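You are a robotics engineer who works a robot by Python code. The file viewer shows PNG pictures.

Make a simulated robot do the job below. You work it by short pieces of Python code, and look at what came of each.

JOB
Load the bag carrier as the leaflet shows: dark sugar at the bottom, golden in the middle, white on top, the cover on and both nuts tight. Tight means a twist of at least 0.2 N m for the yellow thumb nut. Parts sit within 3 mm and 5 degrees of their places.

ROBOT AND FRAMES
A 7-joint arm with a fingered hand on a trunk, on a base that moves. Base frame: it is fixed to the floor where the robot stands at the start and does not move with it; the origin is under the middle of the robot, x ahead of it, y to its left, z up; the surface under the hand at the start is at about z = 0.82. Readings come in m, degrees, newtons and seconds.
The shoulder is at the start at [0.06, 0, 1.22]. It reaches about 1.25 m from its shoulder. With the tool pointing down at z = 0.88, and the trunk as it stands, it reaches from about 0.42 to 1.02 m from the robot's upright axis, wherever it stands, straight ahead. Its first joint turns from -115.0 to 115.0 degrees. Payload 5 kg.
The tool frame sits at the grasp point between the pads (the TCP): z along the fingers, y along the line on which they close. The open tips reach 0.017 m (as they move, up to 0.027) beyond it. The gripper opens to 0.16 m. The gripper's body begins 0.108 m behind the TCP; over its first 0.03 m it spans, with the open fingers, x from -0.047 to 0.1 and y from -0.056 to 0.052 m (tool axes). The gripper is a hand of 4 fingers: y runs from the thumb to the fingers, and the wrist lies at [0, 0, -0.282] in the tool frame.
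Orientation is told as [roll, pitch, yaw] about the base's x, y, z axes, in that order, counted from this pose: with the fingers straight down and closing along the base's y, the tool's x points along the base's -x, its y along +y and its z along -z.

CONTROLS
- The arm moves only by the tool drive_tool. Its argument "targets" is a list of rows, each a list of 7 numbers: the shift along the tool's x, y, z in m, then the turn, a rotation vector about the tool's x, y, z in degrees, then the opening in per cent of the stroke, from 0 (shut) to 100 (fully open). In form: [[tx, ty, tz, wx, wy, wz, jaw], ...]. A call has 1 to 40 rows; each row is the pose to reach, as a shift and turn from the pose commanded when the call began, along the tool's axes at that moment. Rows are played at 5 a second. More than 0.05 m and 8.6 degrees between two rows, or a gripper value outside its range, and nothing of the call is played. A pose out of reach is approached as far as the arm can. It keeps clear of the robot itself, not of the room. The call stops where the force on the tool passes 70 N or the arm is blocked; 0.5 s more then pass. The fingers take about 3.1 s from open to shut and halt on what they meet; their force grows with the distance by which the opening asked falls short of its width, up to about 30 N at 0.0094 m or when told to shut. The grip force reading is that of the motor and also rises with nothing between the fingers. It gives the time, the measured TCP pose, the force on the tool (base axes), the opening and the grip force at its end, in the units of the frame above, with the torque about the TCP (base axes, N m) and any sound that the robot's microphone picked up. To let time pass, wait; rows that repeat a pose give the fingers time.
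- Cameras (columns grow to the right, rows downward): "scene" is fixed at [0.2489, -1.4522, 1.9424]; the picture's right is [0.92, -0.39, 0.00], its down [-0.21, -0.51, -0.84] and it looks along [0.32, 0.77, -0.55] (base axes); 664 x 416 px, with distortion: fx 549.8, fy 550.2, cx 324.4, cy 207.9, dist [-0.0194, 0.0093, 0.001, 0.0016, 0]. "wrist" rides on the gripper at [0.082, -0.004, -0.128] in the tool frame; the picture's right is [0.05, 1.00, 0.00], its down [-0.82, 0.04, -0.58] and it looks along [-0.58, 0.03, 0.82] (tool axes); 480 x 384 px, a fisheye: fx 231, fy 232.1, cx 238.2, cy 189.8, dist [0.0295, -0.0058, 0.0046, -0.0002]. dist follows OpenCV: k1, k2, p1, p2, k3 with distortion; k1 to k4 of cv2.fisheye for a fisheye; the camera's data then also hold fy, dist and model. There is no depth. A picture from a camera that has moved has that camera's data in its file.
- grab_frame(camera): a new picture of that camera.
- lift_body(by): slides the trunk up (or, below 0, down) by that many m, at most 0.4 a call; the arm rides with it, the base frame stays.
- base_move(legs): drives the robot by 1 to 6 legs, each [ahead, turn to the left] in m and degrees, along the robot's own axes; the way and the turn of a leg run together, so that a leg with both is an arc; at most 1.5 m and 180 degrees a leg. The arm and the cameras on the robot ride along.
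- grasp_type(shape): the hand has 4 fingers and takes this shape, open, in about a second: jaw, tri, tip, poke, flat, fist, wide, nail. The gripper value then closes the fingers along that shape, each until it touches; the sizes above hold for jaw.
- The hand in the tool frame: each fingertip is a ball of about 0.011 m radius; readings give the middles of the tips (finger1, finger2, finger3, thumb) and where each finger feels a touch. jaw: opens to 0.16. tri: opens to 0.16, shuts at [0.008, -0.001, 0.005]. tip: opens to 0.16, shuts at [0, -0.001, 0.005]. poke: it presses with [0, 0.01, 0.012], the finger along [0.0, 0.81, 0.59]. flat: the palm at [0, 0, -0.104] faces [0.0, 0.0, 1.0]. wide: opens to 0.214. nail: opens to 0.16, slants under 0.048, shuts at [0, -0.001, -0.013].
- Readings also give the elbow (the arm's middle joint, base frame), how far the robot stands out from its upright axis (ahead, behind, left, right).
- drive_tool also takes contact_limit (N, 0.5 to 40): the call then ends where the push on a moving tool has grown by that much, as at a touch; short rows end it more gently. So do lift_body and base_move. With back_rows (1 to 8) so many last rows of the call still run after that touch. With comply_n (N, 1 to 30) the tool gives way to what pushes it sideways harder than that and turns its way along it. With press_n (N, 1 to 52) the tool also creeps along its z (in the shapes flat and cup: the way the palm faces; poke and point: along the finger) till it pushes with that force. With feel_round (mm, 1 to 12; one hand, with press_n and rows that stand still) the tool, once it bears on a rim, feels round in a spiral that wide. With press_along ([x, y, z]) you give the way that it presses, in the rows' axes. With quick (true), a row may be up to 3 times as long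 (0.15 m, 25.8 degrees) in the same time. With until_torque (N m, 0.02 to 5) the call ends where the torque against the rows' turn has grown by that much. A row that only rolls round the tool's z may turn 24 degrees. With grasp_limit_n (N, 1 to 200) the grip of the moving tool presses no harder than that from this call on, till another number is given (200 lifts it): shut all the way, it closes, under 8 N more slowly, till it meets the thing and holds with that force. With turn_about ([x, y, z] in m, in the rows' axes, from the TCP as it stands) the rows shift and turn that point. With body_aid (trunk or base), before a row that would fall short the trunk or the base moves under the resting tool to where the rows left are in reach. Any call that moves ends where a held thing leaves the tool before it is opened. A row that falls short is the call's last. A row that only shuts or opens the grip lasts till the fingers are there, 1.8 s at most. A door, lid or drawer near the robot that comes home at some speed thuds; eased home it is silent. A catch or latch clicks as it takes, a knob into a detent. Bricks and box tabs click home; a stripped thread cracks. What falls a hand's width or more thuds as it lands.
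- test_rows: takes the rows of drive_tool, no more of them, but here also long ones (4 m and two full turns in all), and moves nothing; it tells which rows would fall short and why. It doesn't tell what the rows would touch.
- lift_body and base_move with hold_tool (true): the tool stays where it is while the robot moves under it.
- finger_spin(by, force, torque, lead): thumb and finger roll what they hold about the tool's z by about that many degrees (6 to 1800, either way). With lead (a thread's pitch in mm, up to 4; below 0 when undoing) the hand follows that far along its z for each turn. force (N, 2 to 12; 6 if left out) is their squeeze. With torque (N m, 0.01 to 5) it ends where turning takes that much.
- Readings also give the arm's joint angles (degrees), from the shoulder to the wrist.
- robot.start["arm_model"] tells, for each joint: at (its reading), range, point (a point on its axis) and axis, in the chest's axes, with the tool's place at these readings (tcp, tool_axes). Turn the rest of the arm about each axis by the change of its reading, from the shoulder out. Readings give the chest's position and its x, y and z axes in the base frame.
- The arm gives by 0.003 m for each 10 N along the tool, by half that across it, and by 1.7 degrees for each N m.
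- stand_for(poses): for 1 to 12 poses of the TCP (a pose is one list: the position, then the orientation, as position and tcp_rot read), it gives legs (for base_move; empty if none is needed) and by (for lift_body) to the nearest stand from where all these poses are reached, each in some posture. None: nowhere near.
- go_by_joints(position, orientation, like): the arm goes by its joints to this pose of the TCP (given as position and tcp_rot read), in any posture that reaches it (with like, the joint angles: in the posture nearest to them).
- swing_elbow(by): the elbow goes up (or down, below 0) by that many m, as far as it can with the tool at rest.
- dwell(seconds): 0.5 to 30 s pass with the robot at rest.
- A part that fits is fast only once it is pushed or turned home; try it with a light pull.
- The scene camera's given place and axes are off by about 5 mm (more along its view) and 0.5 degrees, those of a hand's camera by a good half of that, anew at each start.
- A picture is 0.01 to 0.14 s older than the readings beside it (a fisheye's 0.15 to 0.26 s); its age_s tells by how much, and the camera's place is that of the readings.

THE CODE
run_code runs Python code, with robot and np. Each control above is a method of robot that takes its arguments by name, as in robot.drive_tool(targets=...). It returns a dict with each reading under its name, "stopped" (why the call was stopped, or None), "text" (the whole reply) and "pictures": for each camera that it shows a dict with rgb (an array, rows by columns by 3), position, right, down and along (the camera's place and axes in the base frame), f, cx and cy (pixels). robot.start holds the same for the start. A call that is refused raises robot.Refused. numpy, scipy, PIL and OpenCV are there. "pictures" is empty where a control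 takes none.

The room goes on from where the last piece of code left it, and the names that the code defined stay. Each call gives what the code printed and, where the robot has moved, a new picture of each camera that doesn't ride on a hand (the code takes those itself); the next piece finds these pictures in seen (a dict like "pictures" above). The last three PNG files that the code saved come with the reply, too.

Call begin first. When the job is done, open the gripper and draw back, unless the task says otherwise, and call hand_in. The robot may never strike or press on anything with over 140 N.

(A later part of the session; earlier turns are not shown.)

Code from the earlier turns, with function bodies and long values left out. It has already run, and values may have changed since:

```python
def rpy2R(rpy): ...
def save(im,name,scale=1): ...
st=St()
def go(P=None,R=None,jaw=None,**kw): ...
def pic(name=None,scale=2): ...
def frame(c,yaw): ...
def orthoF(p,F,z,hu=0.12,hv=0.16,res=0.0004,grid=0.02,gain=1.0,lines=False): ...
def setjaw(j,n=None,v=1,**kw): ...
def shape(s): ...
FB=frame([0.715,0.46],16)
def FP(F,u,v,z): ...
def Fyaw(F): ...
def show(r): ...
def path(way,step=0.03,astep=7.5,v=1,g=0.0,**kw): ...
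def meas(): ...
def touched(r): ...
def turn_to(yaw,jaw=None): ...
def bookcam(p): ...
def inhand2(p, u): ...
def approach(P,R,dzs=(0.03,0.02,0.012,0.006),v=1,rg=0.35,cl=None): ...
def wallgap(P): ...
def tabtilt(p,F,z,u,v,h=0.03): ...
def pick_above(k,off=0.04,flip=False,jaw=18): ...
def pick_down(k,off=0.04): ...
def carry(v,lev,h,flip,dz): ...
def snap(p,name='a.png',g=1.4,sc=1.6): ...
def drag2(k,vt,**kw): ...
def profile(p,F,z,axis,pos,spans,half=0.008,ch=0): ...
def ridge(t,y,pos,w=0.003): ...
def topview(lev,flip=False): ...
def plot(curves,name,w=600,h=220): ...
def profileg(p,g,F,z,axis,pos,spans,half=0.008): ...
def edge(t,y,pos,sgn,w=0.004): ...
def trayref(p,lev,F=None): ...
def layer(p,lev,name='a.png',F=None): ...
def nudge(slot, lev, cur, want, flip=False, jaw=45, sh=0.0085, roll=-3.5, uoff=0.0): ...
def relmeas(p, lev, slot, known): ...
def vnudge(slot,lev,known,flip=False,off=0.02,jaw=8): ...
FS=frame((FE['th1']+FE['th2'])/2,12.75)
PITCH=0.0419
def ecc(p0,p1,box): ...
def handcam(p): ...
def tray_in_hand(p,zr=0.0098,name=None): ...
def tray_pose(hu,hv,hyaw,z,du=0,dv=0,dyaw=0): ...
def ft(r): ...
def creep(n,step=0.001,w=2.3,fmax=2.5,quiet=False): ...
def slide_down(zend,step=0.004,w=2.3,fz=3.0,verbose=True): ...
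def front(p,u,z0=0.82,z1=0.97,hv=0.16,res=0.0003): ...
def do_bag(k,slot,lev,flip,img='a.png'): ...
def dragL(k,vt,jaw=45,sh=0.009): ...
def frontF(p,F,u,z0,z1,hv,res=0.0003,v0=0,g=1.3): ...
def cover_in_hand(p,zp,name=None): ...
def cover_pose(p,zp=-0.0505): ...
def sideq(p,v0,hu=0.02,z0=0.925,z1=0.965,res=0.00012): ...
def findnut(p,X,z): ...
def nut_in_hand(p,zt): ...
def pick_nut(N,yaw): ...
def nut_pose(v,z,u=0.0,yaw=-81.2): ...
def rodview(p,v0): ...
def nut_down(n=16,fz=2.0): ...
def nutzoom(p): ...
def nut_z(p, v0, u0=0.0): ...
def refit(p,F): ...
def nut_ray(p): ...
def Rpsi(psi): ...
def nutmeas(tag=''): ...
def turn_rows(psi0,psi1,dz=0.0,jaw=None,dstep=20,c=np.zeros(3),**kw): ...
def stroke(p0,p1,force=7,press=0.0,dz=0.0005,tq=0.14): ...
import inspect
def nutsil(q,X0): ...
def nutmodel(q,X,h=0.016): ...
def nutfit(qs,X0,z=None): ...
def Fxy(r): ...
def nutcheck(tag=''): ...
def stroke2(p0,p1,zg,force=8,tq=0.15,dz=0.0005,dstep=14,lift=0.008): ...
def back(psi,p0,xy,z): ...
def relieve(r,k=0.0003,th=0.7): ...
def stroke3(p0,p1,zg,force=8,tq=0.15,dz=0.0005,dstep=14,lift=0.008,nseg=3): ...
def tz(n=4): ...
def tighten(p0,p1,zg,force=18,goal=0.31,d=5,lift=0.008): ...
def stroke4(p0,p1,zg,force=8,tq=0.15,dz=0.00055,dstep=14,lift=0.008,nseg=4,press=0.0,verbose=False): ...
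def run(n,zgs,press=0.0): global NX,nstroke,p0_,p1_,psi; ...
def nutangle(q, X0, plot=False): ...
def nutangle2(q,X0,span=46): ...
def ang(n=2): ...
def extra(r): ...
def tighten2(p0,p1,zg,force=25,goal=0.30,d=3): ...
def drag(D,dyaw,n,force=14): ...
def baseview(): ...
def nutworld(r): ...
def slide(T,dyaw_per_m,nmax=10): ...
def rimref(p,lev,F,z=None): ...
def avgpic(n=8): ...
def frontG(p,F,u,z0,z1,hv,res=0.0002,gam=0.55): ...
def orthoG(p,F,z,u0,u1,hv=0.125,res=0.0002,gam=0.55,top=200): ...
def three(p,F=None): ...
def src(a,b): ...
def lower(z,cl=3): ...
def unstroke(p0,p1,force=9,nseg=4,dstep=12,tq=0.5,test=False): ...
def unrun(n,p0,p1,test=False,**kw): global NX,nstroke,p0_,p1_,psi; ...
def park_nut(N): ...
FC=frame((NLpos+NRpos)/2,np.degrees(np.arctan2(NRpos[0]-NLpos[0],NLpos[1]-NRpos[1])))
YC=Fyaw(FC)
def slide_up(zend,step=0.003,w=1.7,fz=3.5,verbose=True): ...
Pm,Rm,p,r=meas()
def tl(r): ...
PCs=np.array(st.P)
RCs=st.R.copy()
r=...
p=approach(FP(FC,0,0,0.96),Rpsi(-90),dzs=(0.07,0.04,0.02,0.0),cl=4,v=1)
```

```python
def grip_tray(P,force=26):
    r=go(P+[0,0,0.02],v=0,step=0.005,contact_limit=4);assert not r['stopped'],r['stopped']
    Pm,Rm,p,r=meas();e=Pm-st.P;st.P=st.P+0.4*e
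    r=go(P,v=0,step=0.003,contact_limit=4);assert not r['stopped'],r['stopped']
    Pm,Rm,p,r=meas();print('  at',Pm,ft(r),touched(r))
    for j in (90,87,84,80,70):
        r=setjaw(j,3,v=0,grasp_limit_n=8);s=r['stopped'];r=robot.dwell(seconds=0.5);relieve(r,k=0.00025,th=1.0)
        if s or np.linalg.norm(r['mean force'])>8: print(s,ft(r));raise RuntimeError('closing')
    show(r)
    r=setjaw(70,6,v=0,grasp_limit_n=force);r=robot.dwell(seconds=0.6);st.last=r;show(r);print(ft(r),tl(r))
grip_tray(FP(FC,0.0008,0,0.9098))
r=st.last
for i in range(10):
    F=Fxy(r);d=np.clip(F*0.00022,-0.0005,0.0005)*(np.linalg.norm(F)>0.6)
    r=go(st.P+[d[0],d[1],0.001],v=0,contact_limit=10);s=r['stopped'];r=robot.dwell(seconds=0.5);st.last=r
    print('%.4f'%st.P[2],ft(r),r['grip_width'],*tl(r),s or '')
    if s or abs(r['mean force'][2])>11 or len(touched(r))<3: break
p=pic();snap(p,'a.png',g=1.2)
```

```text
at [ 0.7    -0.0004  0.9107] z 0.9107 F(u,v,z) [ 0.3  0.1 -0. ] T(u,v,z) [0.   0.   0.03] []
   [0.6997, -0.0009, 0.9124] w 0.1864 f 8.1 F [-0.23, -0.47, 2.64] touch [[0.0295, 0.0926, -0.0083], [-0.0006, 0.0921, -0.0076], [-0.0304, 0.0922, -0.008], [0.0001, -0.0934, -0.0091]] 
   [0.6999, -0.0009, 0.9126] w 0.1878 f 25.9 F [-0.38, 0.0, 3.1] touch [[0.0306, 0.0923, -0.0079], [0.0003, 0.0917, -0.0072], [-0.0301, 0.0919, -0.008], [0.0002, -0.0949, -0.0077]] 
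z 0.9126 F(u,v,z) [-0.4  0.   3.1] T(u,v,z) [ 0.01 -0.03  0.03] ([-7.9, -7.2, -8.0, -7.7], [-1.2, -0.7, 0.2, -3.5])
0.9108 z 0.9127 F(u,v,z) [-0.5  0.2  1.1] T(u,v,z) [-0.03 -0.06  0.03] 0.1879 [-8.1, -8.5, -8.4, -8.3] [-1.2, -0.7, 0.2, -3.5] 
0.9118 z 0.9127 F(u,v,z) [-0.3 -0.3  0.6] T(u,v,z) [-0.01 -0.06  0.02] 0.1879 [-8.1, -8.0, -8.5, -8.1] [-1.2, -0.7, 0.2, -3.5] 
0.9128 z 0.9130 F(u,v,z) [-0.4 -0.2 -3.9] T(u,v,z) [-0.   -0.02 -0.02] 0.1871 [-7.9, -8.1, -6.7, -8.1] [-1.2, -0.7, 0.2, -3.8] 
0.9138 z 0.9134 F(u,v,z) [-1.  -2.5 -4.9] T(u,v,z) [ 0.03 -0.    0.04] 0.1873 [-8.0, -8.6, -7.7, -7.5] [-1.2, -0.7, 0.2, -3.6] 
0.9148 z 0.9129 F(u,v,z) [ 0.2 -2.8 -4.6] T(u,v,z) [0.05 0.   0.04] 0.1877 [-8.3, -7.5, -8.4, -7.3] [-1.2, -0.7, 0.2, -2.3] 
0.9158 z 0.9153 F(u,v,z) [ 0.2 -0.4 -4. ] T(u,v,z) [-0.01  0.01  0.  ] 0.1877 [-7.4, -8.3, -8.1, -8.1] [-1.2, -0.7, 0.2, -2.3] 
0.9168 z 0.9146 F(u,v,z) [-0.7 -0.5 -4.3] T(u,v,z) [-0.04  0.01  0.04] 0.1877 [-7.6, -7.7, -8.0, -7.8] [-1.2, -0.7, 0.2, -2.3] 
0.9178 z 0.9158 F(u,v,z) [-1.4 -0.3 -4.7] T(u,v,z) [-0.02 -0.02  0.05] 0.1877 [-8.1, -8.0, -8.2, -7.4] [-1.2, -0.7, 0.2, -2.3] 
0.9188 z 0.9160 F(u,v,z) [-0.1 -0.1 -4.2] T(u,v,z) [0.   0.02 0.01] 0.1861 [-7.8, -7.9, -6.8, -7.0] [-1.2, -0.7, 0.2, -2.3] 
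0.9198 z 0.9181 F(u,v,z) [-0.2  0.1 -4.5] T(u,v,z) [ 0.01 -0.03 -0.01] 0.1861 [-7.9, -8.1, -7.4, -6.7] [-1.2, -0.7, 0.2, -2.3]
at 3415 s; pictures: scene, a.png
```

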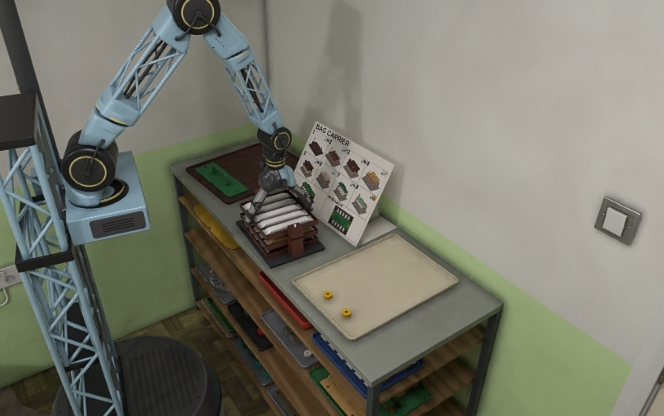

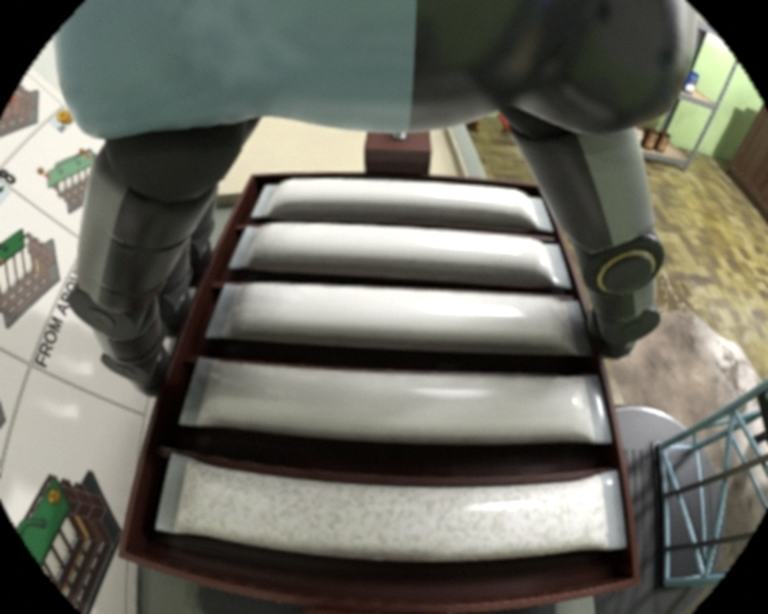

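```python
ok=slide_up(0.978,0.005,w=4.4,fz=3.5)
r=robot.dwell(seconds=1);show(r);print(tl(r))
p=pic();snap(p,'a.png',g=1.2)
if ok: E,D=tray_in_hand(p,0.008)
```

```text
cmd 0.9248 z 0.9251 F(u,v,z) [ 0.3 -0.  -4.2] T(u,v,z) [0.02 0.01 0.  ] 0.1854 
  cmd 0.9298 z 0.9309 F(u,v,z) [-1.1 -0.1 -4.2] T(u,v,z) [-0.02 -0.02  0.03] 0.1853 
  cmd 0.9348 z 0.9353 F(u,v,z) [-0.6  0.3 -3.9] T(u,v,z) [0.03 0.01 0.04] 0.1853 
  cmd 0.9398 z 0.9401 F(u,v,z) [-0.1 -0.1 -4.4] T(u,v,z) [ 0.01 -0.01 -0.02] 0.1853 
  cmd 0.9448 z 0.9446 F(u,v,z) [ 0.2  0.3 -4.3] T(u,v,z) [-0.01  0.    0.  ] 0.1853 
  cmd 0.9498 z 0.9490 F(u,v,z) [ 0.4  0.2 -4.8] T(u,v,z) [ 0.02 -0.    0.01] 0.1853 
  cmd 0.9548 z 0.9557 F(u,v,z) [ 0.1 -0.2 -4.4] T(u,v,z) [-0.03  0.   -0.02] 0.1853 
  cmd 0.9598 z 0.9592 F(u,v,z) [ 0.   0.3 -4.2] T(u,v,z) [ 0.01 -0.   -0.01] 0.1853 
  cmd 0.9648 z 0.9653 F(u,v,z) [-0.1 -0.  -4.2] T(u,v,z) [-0.04 -0.    0.02] 0.1853 
  cmd 0.9698 z 0.9699 F(u,v,z) [-0.1  0.1 -4.4] T(u,v,z) [-0.06 -0.01  0.04] 0.1853 
  cmd 0.9748 z 0.9755 F(u,v,z) [-0.1  0.1 -4.3] T(u,v,z) [-0.02 -0.03  0.01] 0.185 
  cmd 0.9780 z 0.9775 F(u,v,z) [ 0.2  0.2 -4.5] T(u,v,z) [-0.01 -0.04  0.03] 0.185 
   [0.7006, -0.002, 0.9775] w 0.185 f 25.6 F [-0.19, -0.13, -4.2] touch [[0.03, 0.0927, -0.0063], [0.0001, 0.0917, -0.0061], [-0.0298, 0.0919, -0.0068], [-0.0001, -0.0945, -0.0059]] 
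([-6.3, -6.1, -6.8, -5.9], [-1.2, -0.9, 0.2, -2.3])
 edges {(1, 1): np.float64(91.2), (1, -1): np.float64(90.8), (-1, 1): np.float64(-98.7), (-1, -1): np.float64(-95.3)} 
 dividers [[3.7, 3.8], [2.3, 3.0], [2.4, 3.4], [2.5, 5.0]]
 yaw by edges [-0.15  1.62] by dividers [-0.05 -0.36 -0.52 -1.3 ]
at 3436 s; pictures: scene, a.png
```

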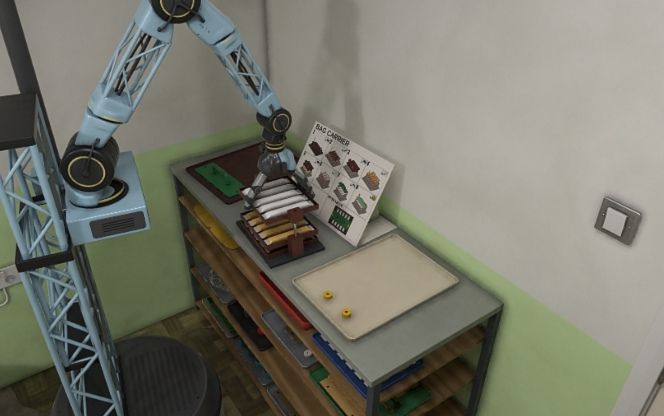

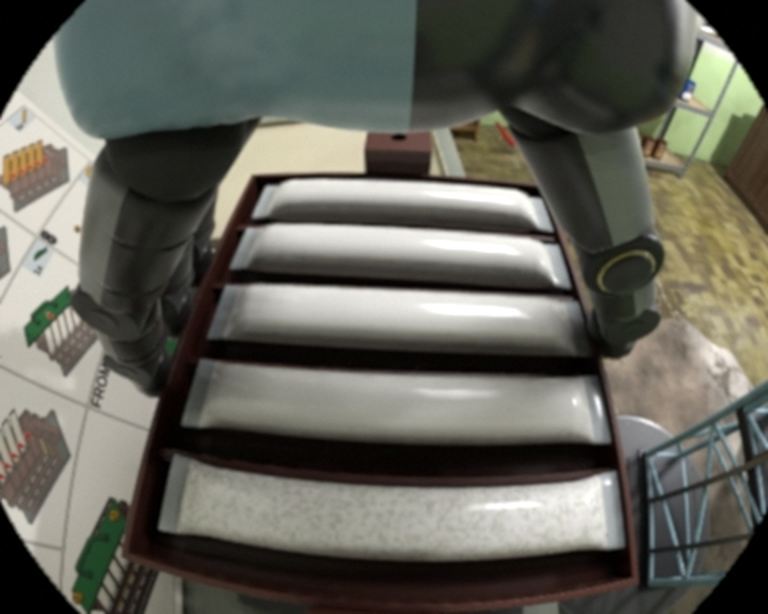

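```python
RS=rpy2R([0,0,12.75-90]);PW=FP(FS,-0.075,-0.002,0.836)
r=path([([st.P[0],st.P[1],0.99],None,None),([0.72,-0.2,0.99],None,None),(FP(FS,-0.19,-0.002,0.97),RS,None)],step=0.015,astep=1.5,v=0);print(r['stopped'],tl(r))
assert not r['stopped']
r=go(PW+[0,0,0.05],v=0,step=0.012);print(r['stopped'],tl(r))
p=approach(PW+[0,0,0.008],RS,dzs=(0.025,0.01,0.0),cl=5,v=0)
slide_down(0.826,0.0015,w=4.4,fz=4.8);show(st.last)
p=pic();snap(p,'a.png',g=1.1)
```

```text
None ([-6.6, -6.9, -6.7, -5.6], [-1.2, -0.9, 0.2, -2.3])
None ([-5.6, -5.6, -6.6, -6.0], [-1.2, -0.9, 0.2, -2.3])
  cmd 0.8423 z 0.8428 F(u,v,z) [-0.3 -0.1 -4.5] T(u,v,z) [ 0.02 -0.01 -0.02] 
  cmd 0.8408 z 0.8404 F(u,v,z) [ 0.1  0.2 -4.3] T(u,v,z) [-0.03 -0.03  0.  ] 
  cmd 0.8393 z 0.8400 F(u,v,z) [ 0.3  0.4 -4.8] T(u,v,z) [-0.01  0.    0.  ] 
  cmd 0.8378 z 0.8364 F(u,v,z) [ 0.3  0.1 -4.4] T(u,v,z) [ 0.   -0.04 -0.01] 
  cmd 0.8363 z 0.8363 F(u,v,z) [ 0.1  0.  -4.2] T(u,v,z) [-0.01 -0.03  0.  ] 
  cmd 0.8348 z 0.8369 F(u,v,z) [ 0.  -0.2 -2.4] T(u,v,z) [-0.03  0.11  0.02] 
  cmd 0.8333 z 0.8367 F(u,v,z) [-0.4  0.4 -0. ] T(u,v,z) [-0.05  0.16 -0.05] 
  cmd 0.8318 z 0.8366 F(u,v,z) [0.7 0.9 3.4] T(u,v,z) [-0.03  0.15 -0.02] 
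   [0.9115, -0.3371, 0.8366] w 0.1865 f 26.0 F [0.54, 0.98, 3.42] touch [[0.0298, 0.0921, -0.0071], [-0.0003, 0.0918, -0.0067], [-0.0306, 0.0918, -0.007], [-0.0004, -0.0936, -0.0061]]
at 3458 s; pictures: scene, a.png
```

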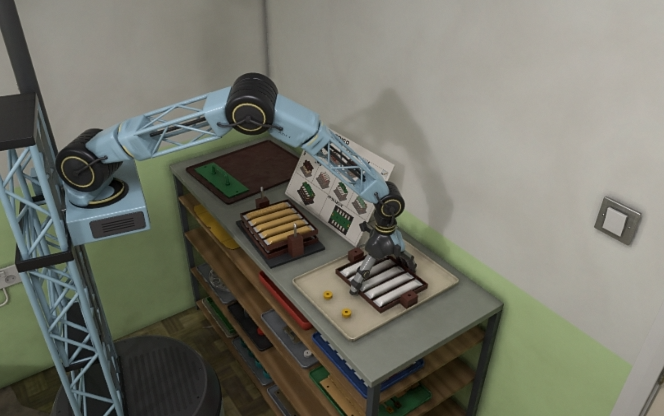

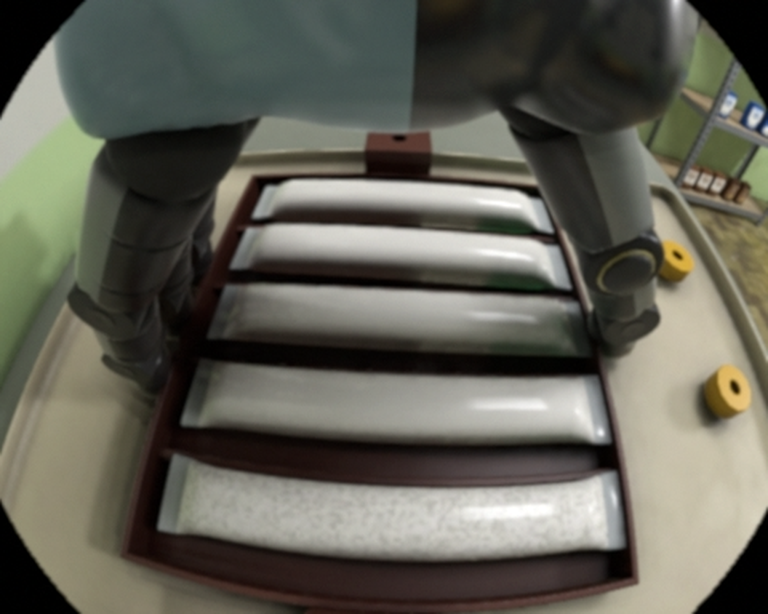

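```python
PW=np.array(st.last['position']);RW=st.R.copy()
go(st.P+[0,0,0.0025],v=0);r=setjaw(96,8,v=0);show(r)
r=go(st.P+[0,0,0.03],step=0.005,v=0,contact_limit=4);print(r['stopped'])
go([st.P[0],st.P[1],0.93],step=0.015,v=0);Pm,Rm,pW,r=meas();PWb=st.P.copy()
path([([st.P[0],st.P[1],1.0],None,None),(FP(FS,-0.22,0,1.04),None,None),(FP(FC,0,0,1.04),Rpsi(-90),None)],step=0.025,v=0)
setjaw(97,3,v=0)
p=approach(FP(FC,0,0,0.925),Rpsi(-90),dzs=(0.07,0.04,0.02,0.0),cl=4,v=1)
save(orthoF(bookcam(p),FC,0.8825,0.13,0.17,gain=1.4,res=0.0003),'b.png')
grip_tray(FP(FC,0.0008,0,0.8742))
ok=slide_up(0.884,0.0015,w=4.4,fz=4.5);print(tl(st.last))
```

```text
[0.9117, -0.3371, 0.8365] w 0.2036 f 0.1 F [0.04, 0.21, -0.19] touch None 
None
  err [-0.8 -0.8  1.1] [0.19 0.   0.1 ]
  err [-0.7  0.6  0.2] [0.19 0.02 0.07]
  err [ 1.1 -0.5 -0.4] [0.14 0.06 0.11]
  err [-0.2 -0.1  0.1] [ 0.2  -0.    0.06]
  at [ 0.6991 -0.0009  0.8743] z 0.8740 F(u,v,z) [0.4 0.  0. ] T(u,v,z) [ 0.03  0.02 -0.02] []
   [0.6993, -0.0007, 0.8745] w 0.1915 f 7.7 F [0.98, 0.06, 1.68] touch [[0.0295, 0.0925, -0.0109], [-0.0003, 0.0926, -0.0116], [-0.0294, 0.0919, -0.011], [0.0, -0.094, -0.0113]] 
   [0.6999, 0.0002, 0.8739] w 0.1914 f 26.5 F [0.76, -0.28, 3.53] touch [[0.0295, 0.0917, -0.0113], [-0.0002, 0.092, -0.011], [-0.0297, 0.0919, -0.0109], [-0.0005, -0.0935, -0.0114]] 
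z 0.8739 F(u,v,z) [ 0.7 -0.4  3.5] T(u,v,z) [0.02 0.01 0.  ] ([-11.3, -11.0, -10.9, -11.4], [-1.9, -2.2, -0.7, -4.5])
  cmd 0.8757 z 0.8741 F(u,v,z) [ 0.2 -0.6  1. ] T(u,v,z) [ 0.08  0.04 -0.02] 0.1913 
  cmd 0.8772 z 0.8743 F(u,v,z) [-0.2 -0.2 -2.3] T(u,v,z) [ 0.09 -0.01  0.05] 0.1913 
  cmd 0.8787 z 0.8784 F(u,v,z) [-0.2 -0.  -4.1] T(u,v,z) [-0.01 -0.04  0.04] 0.1913 
  cmd 0.8802 z 0.8788 F(u,v,z) [ 0.8 -0.1 -4.1] T(u,v,z) [ 0.    0.02 -0.01] 0.1912 
  cmd 0.8817 z 0.8793 F(u,v,z) [ 0.2 -0.  -4.5] T(u,v,z) [ 0.02 -0.03  0.02] 0.1912 
  cmd 0.8832 z 0.8815 F(u,v,z) [-0.1  0.2 -4.3] T(u,v,z) [0.01 0.01 0.  ] 0.1918 
  cmd 0.8840 z 0.8817 F(u,v,z) [ 0.4 -0.2 -4.1] T(u,v,z) [0.03 0.05 0.02] 0.1918 
([-9.1, -10.6, -10.9, -10.1], [-1.9, -1.6, -1.0, -3.8])
at 3500 s; pictures: scene, b.png
```

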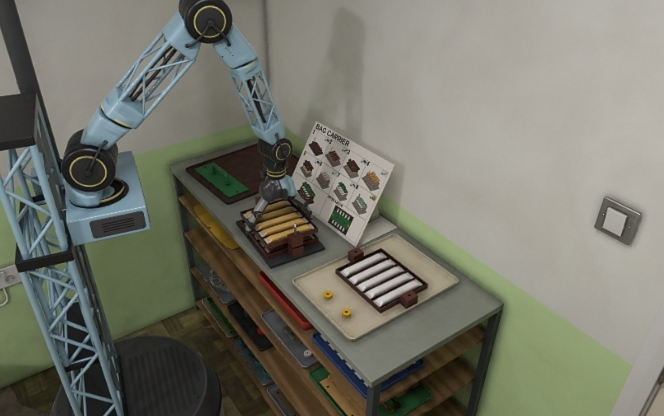

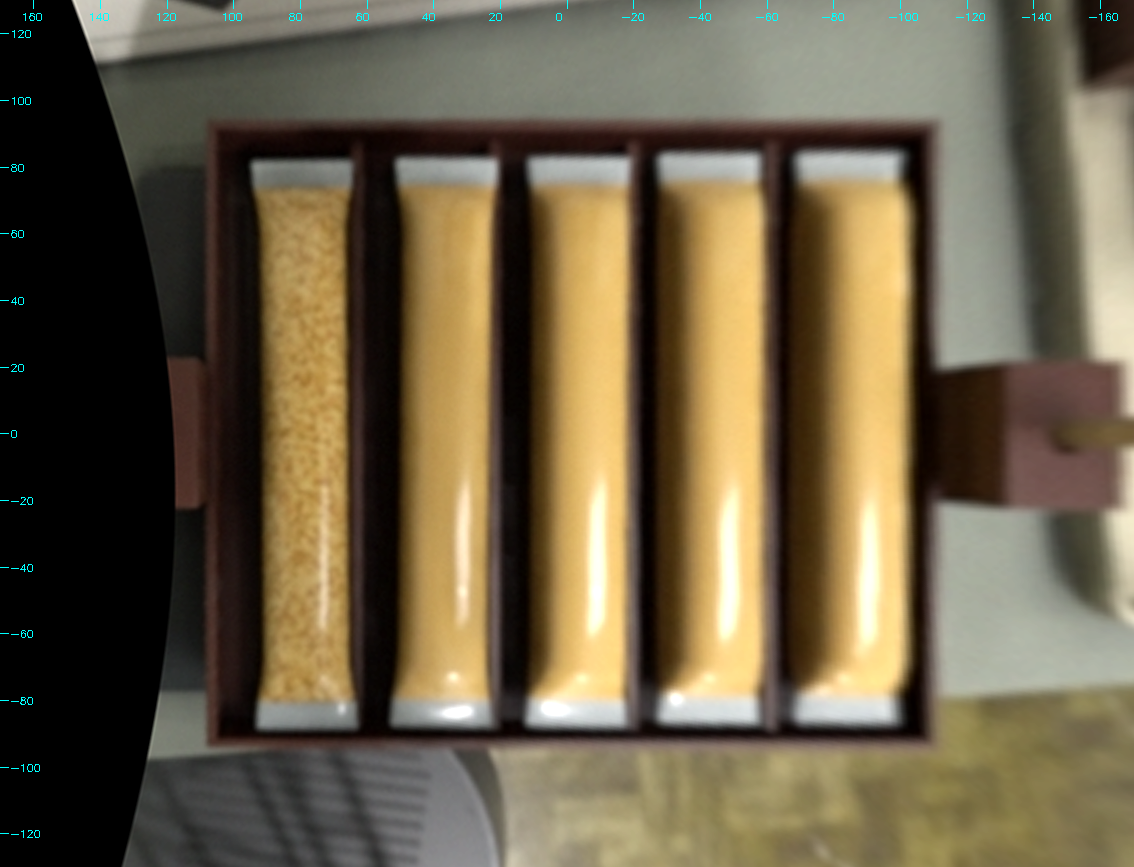

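```python
ok=slide_up(0.978,0.008,w=4.3,fz=3.5);print(tl(st.last))
assert ok
RG=rpy2R([0,0,16-90]);PG=FP(FB,0.07,0.010,0.836)
r=path([([st.P[0],st.P[1],0.99],None,None),([0.66,0.2,0.99],None,None),(FP(FB,-0.09,0.01,0.99),RG,None),(PG+[0,0,0.14],None,None)],step=0.02,astep=1.5,v=0);print(r['stopped'],tl(r),r['elbow'])
assert not r['stopped']
r=go(PG+[0,0,0.05],v=0,step=0.012);print(r['stopped'],tl(r))
p=approach(PG+[0,0,0.006],RG,dzs=(0.025,0.01,0.0),cl=5,v=0)
slide_down(0.826,0.0012,w=4.3,fz=4.6);show(st.last)
p=pic();snap(p,'a.png',g=1.1)
```

```text
cmd 0.8920 z 0.8899 F(u,v,z) [ 0.4 -0.1 -4.3] T(u,v,z) [-0.02 -0.03  0.04] 0.1918 
  cmd 0.9000 z 0.8983 F(u,v,z) [ 0.2  0.1 -4.2] T(u,v,z) [ 0.02 -0.01  0.01] 0.1918 
  cmd 0.9080 z 0.9073 F(u,v,z) [ 0.3 -0.2 -4.3] T(u,v,z) [ 0.01 -0.03 -0.03] 0.1893 
  cmd 0.9160 z 0.9157 F(u,v,z) [ 2.1  0.4 -4.2] T(u,v,z) [-0.04  0.06 -0.01] 0.1889 
  cmd 0.9240 z 0.9241 F(u,v,z) [-0.   0.  -4.3] T(u,v,z) [ 0.03 -0.02  0.02] 0.1889 
  cmd 0.9320 z 0.9318 F(u,v,z) [-0.  -0.1 -4.7] T(u,v,z) [-0.01 -0.01  0.  ] 0.1896 
  cmd 0.9400 z 0.9411 F(u,v,z) [ 0.  -0.1 -4.3] T(u,v,z) [ 0.01 -0.    0.01] 0.1896 
  cmd 0.9480 z 0.9485 F(u,v,z) [-0.   0.2 -4.1] T(u,v,z) [-0.01 -0.03  0.02] 0.1913 
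  cmd 0.9560 z 0.9563 F(u,v,z) [-0.6  0.1 -4.4] T(u,v,z) [ 0.06 -0.01 -0.02] 0.1913 
  cmd 0.9640 z 0.9648 F(u,v,z) [ 0.1  0.4 -4.3] T(u,v,z) [ 0.02 -0.05 -0.01] 0.1913 
  cmd 0.9720 z 0.9719 F(u,v,z) [-0.4 -0.1 -4.5] T(u,v,z) [0. 0. 0.] 0.1913 
  cmd 0.9780 z 0.9783 F(u,v,z) [ 0.  -0.1 -4.3] T(u,v,z) [ 0.01 -0.    0.  ] 0.191 
([-9.1, -10.0, -9.7, -7.3], [-1.1, -0.4, -1.0, -5.5])
None ([-9.1, -8.4, -9.2, -8.2], [-0.7, -0.4, -1.0, -4.8]) [0.5293, 0.1986, 1.5215]
None ([-9.0, -9.5, -8.5, -7.7], [-0.7, -0.4, -1.0, -4.8])
  cmd 0.8406 z 0.8411 F(u,v,z) [ 0.3  0.4 -4.4] T(u,v,z) [-0.   -0.03 -0.02] 
  cmd 0.8394 z 0.8385 F(u,v,z) [-0.  -0.4 -4.3] T(u,v,z) [ 0.01 -0.   -0.02] 
  cmd 0.8382 z 0.8387 F(u,v,z) [-0.2 -0.2 -4. ] T(u,v,z) [-0.01 -0.01 -0.02] 
  cmd 0.8370 z 0.8384 F(u,v,z) [ 0.   0.1 -4.7] T(u,v,z) [ 0.02 -0.   -0.02] 
  cmd 0.8358 z 0.8372 F(u,v,z) [ 0.4 -0.1 -4.1] T(u,v,z) [ 0.02 -0.   -0.02] 
  cmd 0.8346 z 0.8347 F(u,v,z) [ 0.2 -0.2 -4.3] T(u,v,z) [-0.05  0.02  0.  ] 
  cmd 0.8334 z 0.8336 F(u,v,z) [ 0.4  0.2 -2.3] T(u,v,z) [-0.02  0.15 -0.01] 
  cmd 0.8322 z 0.8335 F(u,v,z) [ 0.2  0.5 -2. ] T(u,v,z) [-0.04  0.15 -0.04] 
  cmd 0.8310 z 0.8336 F(u,v,z) [0.8 1.1 0.3] T(u,v,z) [-0.06  0.21 -0.05] 
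   [0.7798, 0.4882, 0.8336] w 0.1903 f 26.4 F [0.69, 1.18, 0.32] touch [[0.03, 0.0911, -0.0086], [-0.0003, 0.0916, -0.008], [-0.0298, 0.093, -0.0076], [0.0, -0.0937, -0.0083]]
at 3548 s; pictures: scene, a.png
```

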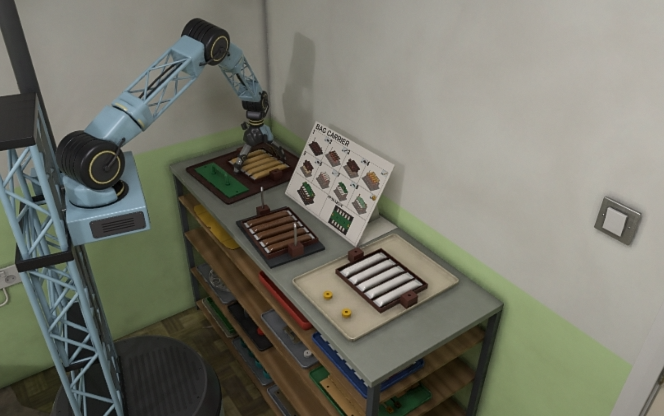

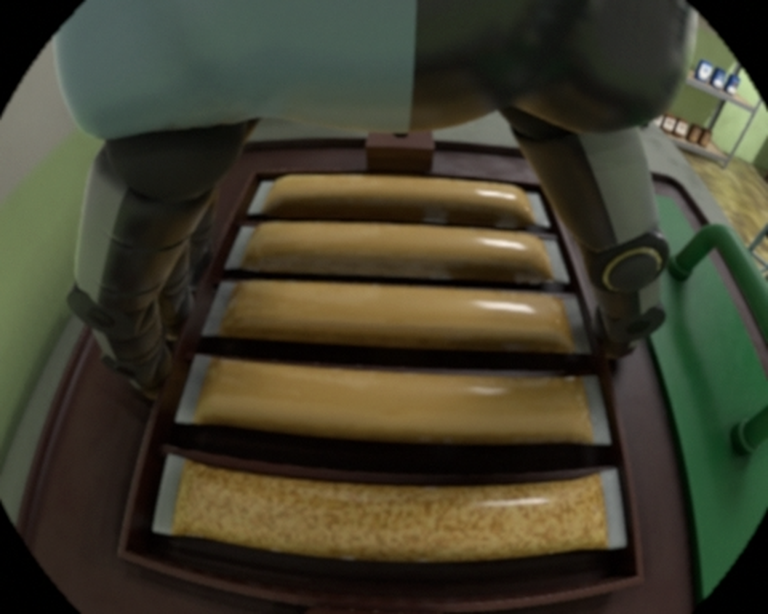

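```python
PG=np.array(st.last['position']);RG=st.R.copy()
go(st.P+[0,0,0.0015],v=0);r=setjaw(96,8,v=0);show(r)
r=go(st.P+[0,0,0.03],step=0.005,v=0,contact_limit=4);print(r['stopped'])
path([([st.P[0],st.P[1],1.02],None,None),(FP(FB,-0.1,0,1.05),None,None),(FP(FC,-0.04,0.05,1.06),Rpsi(-60),None)],step=0.025,v=0)
shape('jaw');turn_to(YC)
exec(inspect.getsource(vnudge).replace('8.8','Fyaw(FC)'))
exec(inspect.getsource(topview).replace('8.8','Fyaw(FC)'))
pb=topview(0);o=layer(pb,0,'a.png')
go(st.P+[0.004,0.004,0.006],v=0);pb=topview(0);o2=layer(pb,0,None)
```

```text
[0.7797, 0.4882, 0.8331] w 0.2053 f 0.0 F [-0.05, 0.07, -0.17] touch None 
None
 dividers dv [-2.4 -1.7 -1.2 -0.4] lugs u [-0.  -0.4]
  slot   83: du -1.8 dv -3.7 ang -1.3 len 171.3 q 68
  slot   41: du -1.4 dv -1.4 ang -0.4 len 171.5 q 71
  slot    0: du -1.2 dv -0.2 ang -1.1 len 171.3 q 69
  slot  -41: du -0.0 dv -0.6 ang 0.0 len 171.5 q 73
  slot  -83: du -0.3 dv 2.6 ang -1.8 len 171.3 q 81
 dividers dv [-1.4 -0.8 -0.7 -0.2] lugs u [-0.9 -1. ]
  slot   83: du -2.0 dv -3.2 ang -1.2 len 172.3 q 68
  slot   41: du -1.5 dv -1.5 ang -0.3 len 172.3 q 69
  slot    0: du -1.5 dv -0.2 ang -1.2 len 172.3 q 70
  slot  -41: du -0.3 dv -0.8 ang -0.1 len 172.3 q 75
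  slot  -83: du -0.6 dv 2.0 ang -1.7 len 172.3 q 80
at 3570 s; pictures: scene, a.png
```

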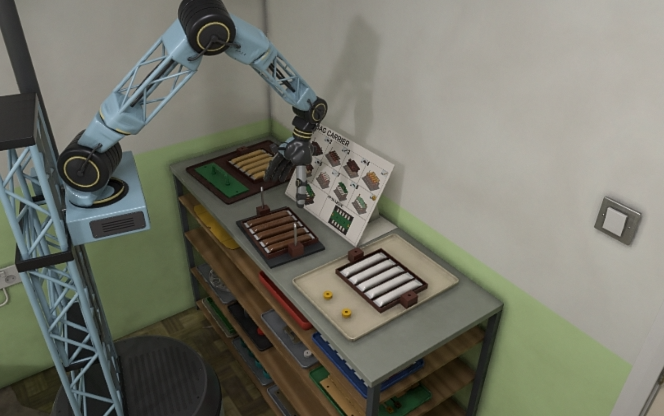

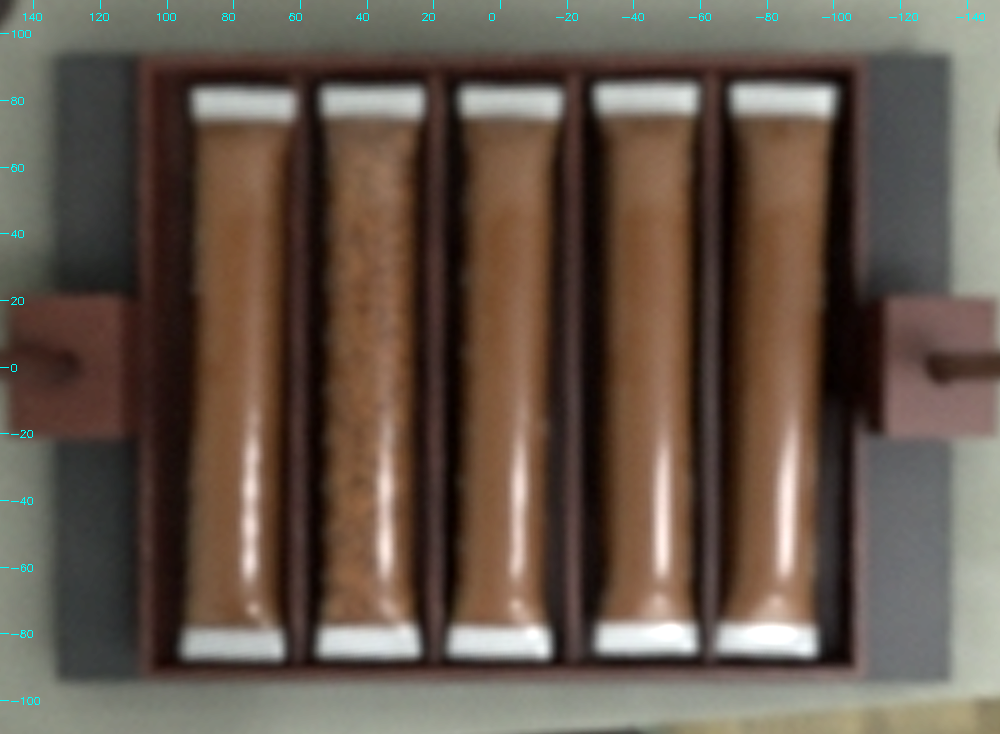

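```python
FC=frame(FP(FC,-0.0004,-0.0006,0),YC)
known=(o+o2)/2
p=vnudge(0,0,known,flip=False,off=0.0)
p=vnudge(-2,0,known,flip=False,off=0.04)
snap(p,'b.png')
pb=topview(0);o=layer(pb,0,'a.png')
```

```text
[0.697, -0.0018, 0.8684] w 0.0128 f 0.0 F [-0.47, 0.59, 3.16] touch [[0.0299, 0.0114, 0.014], None, [-0.0292, 0.012, 0.014], None] 
   now [-0.8 -0.8 -1.2] q 70 (4, 1) [0, 2] 3.16
   now [-0.8 -0.7 -1.1] q 71 (4, 1) [0, 1, 3] 3.44
   now [-0.5  0.3 -0.5] q 73 (4, 2) [0, 1, 3] 1.92
   now [-0.6 -0.1 -0.5] q 78 (4, 2) [0, 1, 3] 1.75
   left at [-0.4  0.1 -0.5]
   [0.6688, -0.086, 0.8686] w 0.0112 f 0.1 F [-0.44, -0.62, 3.44] touch [None, [-0.0004, 0.0106, 0.0138], [-0.031, 0.0105, 0.0141], [-0.0008, -0.0127, 0.0132]] 
   now [ 0.1  2.1 -1.4] q 66 (2, 1) [1, 2, 3] 3.44
   now [ 0.5  1.1 -1.1] q 72 (2, 1) [0, 1, 2, 3] 4.35
   now [ 0.5  0.4 -0.8] q 62 (2, 1) [0, 1, 2, 3] 4.1
   now [-0.3  0.  -0.5] q 65 (2, 1) [1, 3] 4.85
   left at [ 1.1 -1.2  0. ]
 dividers dv [-0.8 -0.2  0.4  0.9] lugs u [1.1 0.5]
  slot   83: du -1.9 dv -3.7 ang -1.3 len 171.3 q 66
  slot   41: du -1.4 dv -1.5 ang -0.4 len 171.2 q 69
  slot    0: du -0.4 dv 0.2 ang -0.5 len 171.3 q 68
  slot  -41: du -0.2 dv -0.6 ang -0.2 len 171.5 q 73
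  slot  -83: du -0.3 dv -0.6 ang -0.2 len 171.3 q 79
at 3630 s; pictures: scene, b.png, a.png
```

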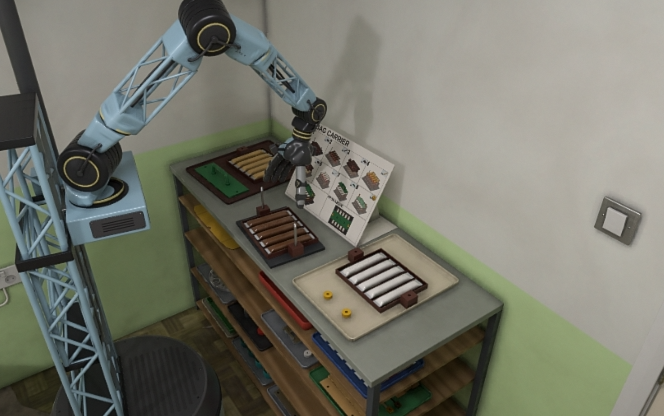

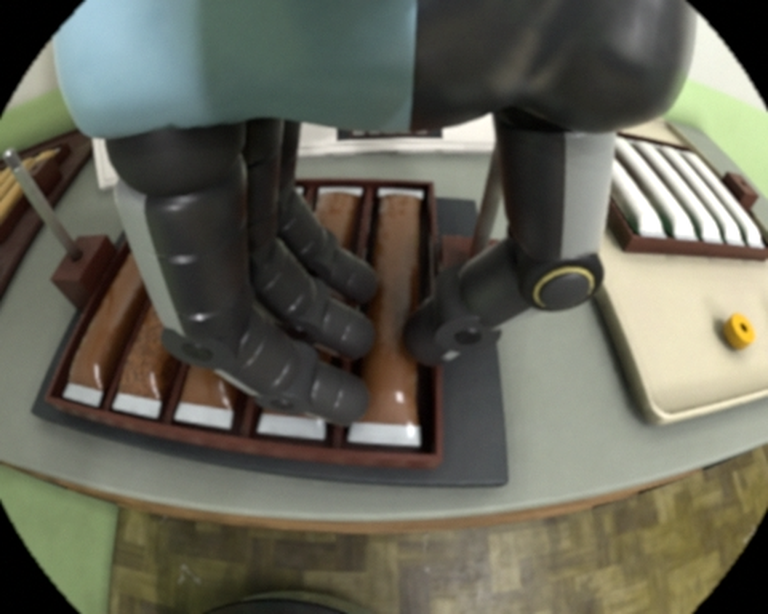

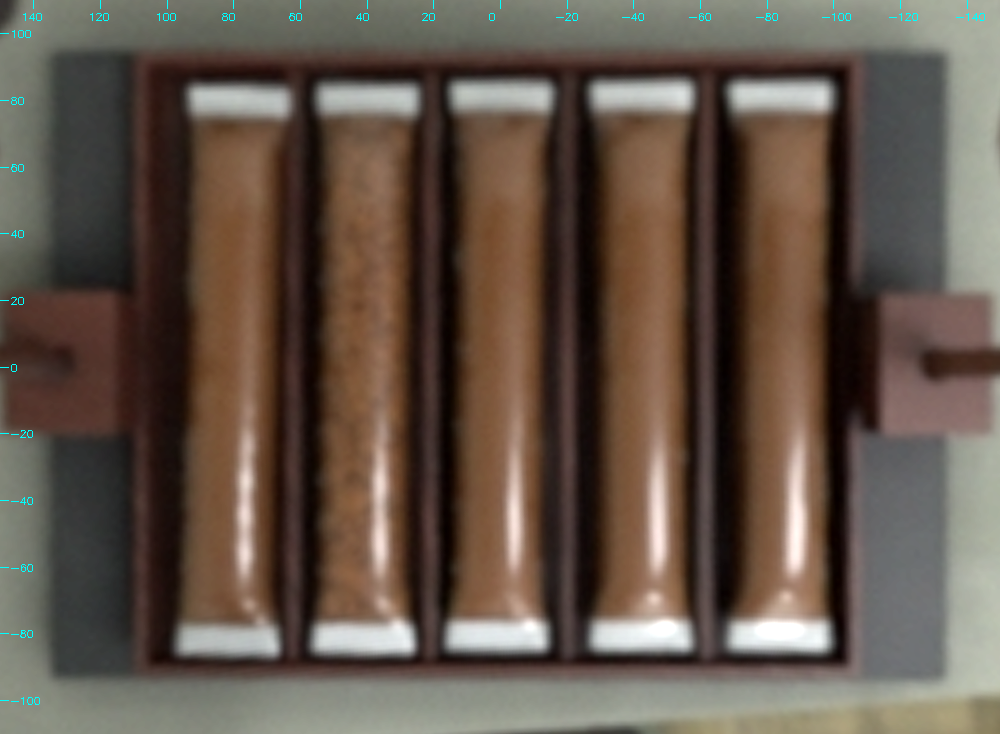

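```python
known=o.copy()
p=vnudge(1,0,known,flip=True,off=0.02)
p=vnudge(2,0,known,flip=True,off=0.04)
pa=topview(0,True);o1=layer(pa,0,'a.png')
```

```text
[0.7135, 0.0406, 0.8693] w 0.0125 f 0.0 F [-0.1, -0.41, 1.63] touch [None, [0.0002, 0.0097, 0.0139], [-0.0301, 0.0112, 0.0144], [-0.0001, -0.0104, 0.0133]] 
   now [-1.1 -1.3 -0.4] q 64 (2, 3) [1, 2, 3] 1.63
   now [-0.7 -0.7 -0.2] q 63 (2, 3) [0, 2, 3] 2.91
   now [ 0.3 -0.5 -0. ] q 60 (2, 3) [0, 1, 3] 2.72
   now [-0.1 -0.2  0.1] q 61 (2, 3) [0, 1, 2, 3] 2.22
   left at [-1.5  0.2  0.2]
   [0.7263, 0.0818, 0.8674] w 0.0117 f 0.0 F [-0.35, 0.0, 3.59] touch [None, [-0.0004, 0.0109, 0.014], [-0.0305, 0.0111, 0.0142], [-0.0003, -0.0107, 0.0123]] 
   now [-2.8 -2.5 -1. ] q 44 (1, 2) [1, 2, 3] 3.59
   now [-0.7 -0.9 -0.9] q 46 (1, 2) [1, 2] 1.43
   now [-0.7 -0.1 -0.5] q 44 (1, 2) [0, 1, 2, 3] 1.95
   now [-0.2  0.6 -0.3] q 40 (1, 2) [0, 1, 2, 3] 3.73
   now [-0.5  0.6 -0.2] q 38 (1, 2) [0, 1, 2, 3] 3.1
   left at [ 0.1  0.1 -0.4]
 dividers dv [-0.6  0.4  1.   1.4] lugs u [-0.6 -0.9]
  slot   83: du 1.4 dv -0.1 ang -0.7 len 172.0 q 63
  slot   41: du -0.1 dv 0.1 ang -0.1 len 171.8 q 68
  slot    0: du -0.4 dv 0.3 ang -0.4 len 171.8 q 70
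  slot  -41: du -0.2 dv -0.3 ang 0.0 len 171.8 q 73
  slot  -83: du -0.1 dv -0.7 ang -0.1 len 171.5 q 82
at 3695 s; pictures: scene, a.png
```

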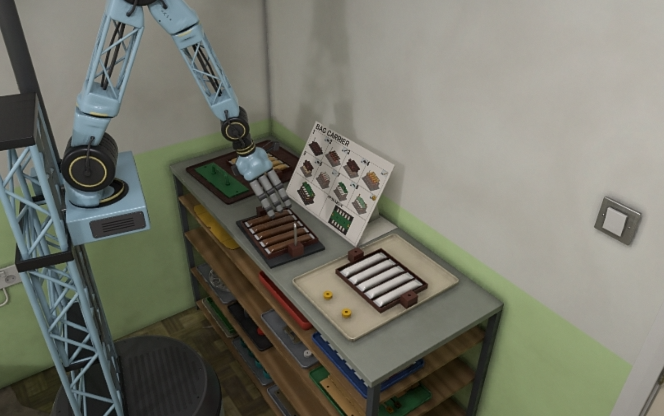

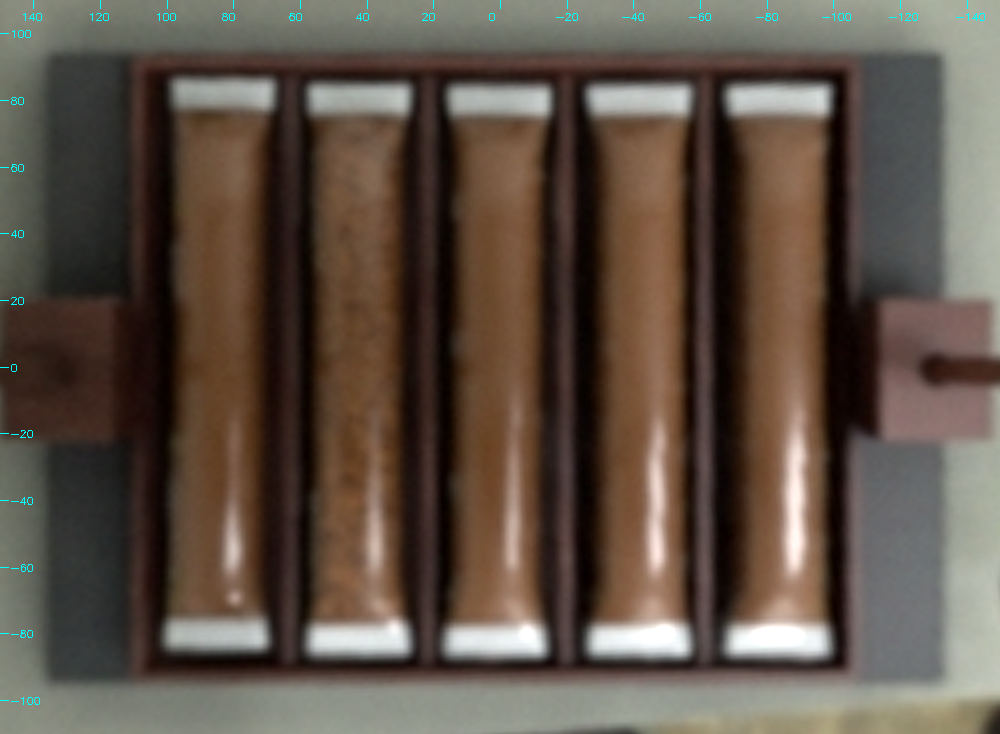

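```python
known=o1.copy()
p=vnudge(2,0,known,flip=True,off=0.04)
pa=topview(0,True);o1=layer(pa,0,None)
go(FP(FC,-0.04,0,1.05),rpy2R([0,0,YC-180]),v=0);turn_to(YC)
pb=topview(0);o=layer(pb,0,'a.png')
```

```text
[0.7283, 0.0849, 0.8684] w 0.0111 f 0.1 F [-0.31, -0.19, 3.12] touch [None, [-0.0002, 0.0099, 0.0148], None, [-0.0039, -0.0165, 0.0142]] 
   now [ 1.3  0.2 -0.5] q 44 (1, 2) [1, 3] 3.12
   now [ 0.4 -0.6 -0.5] q 46 (1, 2) [0, 3] 2.08
   now [ 0.6  0.1 -0.6] q 46 (1, 2) [0, 1, 2, 3] 2.9
   left at [ 0.5  0.4 -0.4]
 dividers dv [-0.3  0.1  0.8  1.5] lugs u [-0.7 -1. ]
  slot   83: du 0.6 dv -0.5 ang -0.7 len 171.5 q 62
  slot   41: du -0.2 dv -0.3 ang 0.0 len 171.8 q 67
  slot    0: du -0.4 dv 0.1 ang -0.4 len 171.5 q 71
  slot  -41: du -0.4 dv -0.5 ang 0.0 len 171.5 q 74
  slot  -83: du -0.2 dv -0.6 ang -0.1 len 171.2 q 82
 dividers dv [0.4 0.5 1.1 1.3] lugs u [0.5 0.2]
  slot   83: du 0.6 dv -0.1 ang -0.5 len 172.3 q 66
  slot   41: du -0.2 dv -0.1 ang 0.0 len 172.5 q 69
  slot    0: du -0.7 dv -0.1 ang -0.5 len 172.3 q 67
  slot  -41: du -0.3 dv -0.8 ang 0.0 len 172.2 q 70
  slot  -83: du -0.3 dv -0.9 ang -0.1 len 172.3 q 74
at 3740 s; pictures: scene, a.png
```

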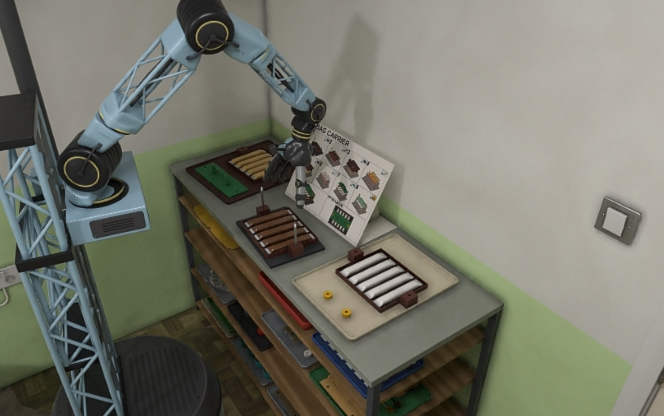

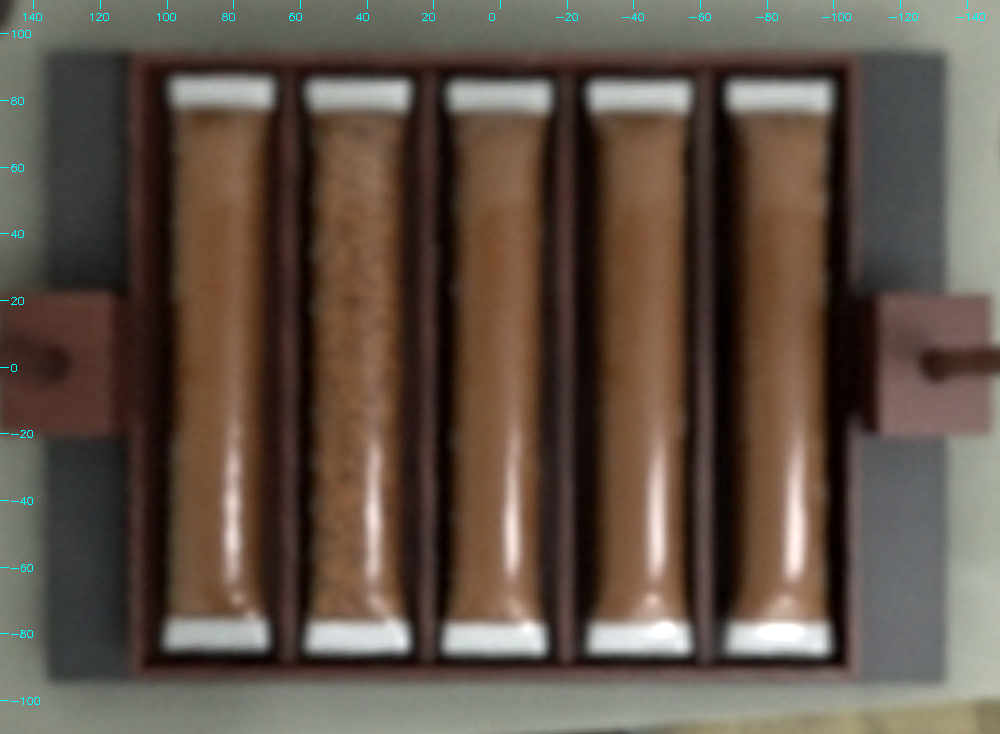

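```python
FC=frame([0.6990,-0.0008],7.15);YC=Fyaw(FC)
go(FP(FC,-0.04,0.1,1.07),Rpsi(-40),v=0)
go(FP(FB,-0.1,0,1.06),RG,v=0)
shape('wide');setjaw(96,4,v=0)
go([PG[0],PG[1],1.0],RG,v=0)
p=approach([PG[0],PG[1],0.87],RG,dzs=(0.08,0.04,0.015,0.0),cl=4,v=0)
FG=frame(PG,16);q=bookcam(p)
save(orthoF(q,FG,0.8425,0.13,0.17,gain=1.6,res=0.0003),'b.png')
print([[round(1e3*(ridge(*profile(q,FG,0.8375,'v',k*PITCH,[sp]),k*PITCH,0.0045)-k*PITCH),1) for sp in ((0.035,0.075),(-0.075,-0.035))] for k in (1.5,0.5,-0.5,-1.5)])
```

```text
[[np.float64(3.8), np.float64(3.4)], [np.float64(1.9), np.float64(3.6)], [np.float64(2.5), np.float64(3.6)], [np.float64(4.1), np.float64(4.5)]]
at 3757 s; pictures: scene, b.png
```

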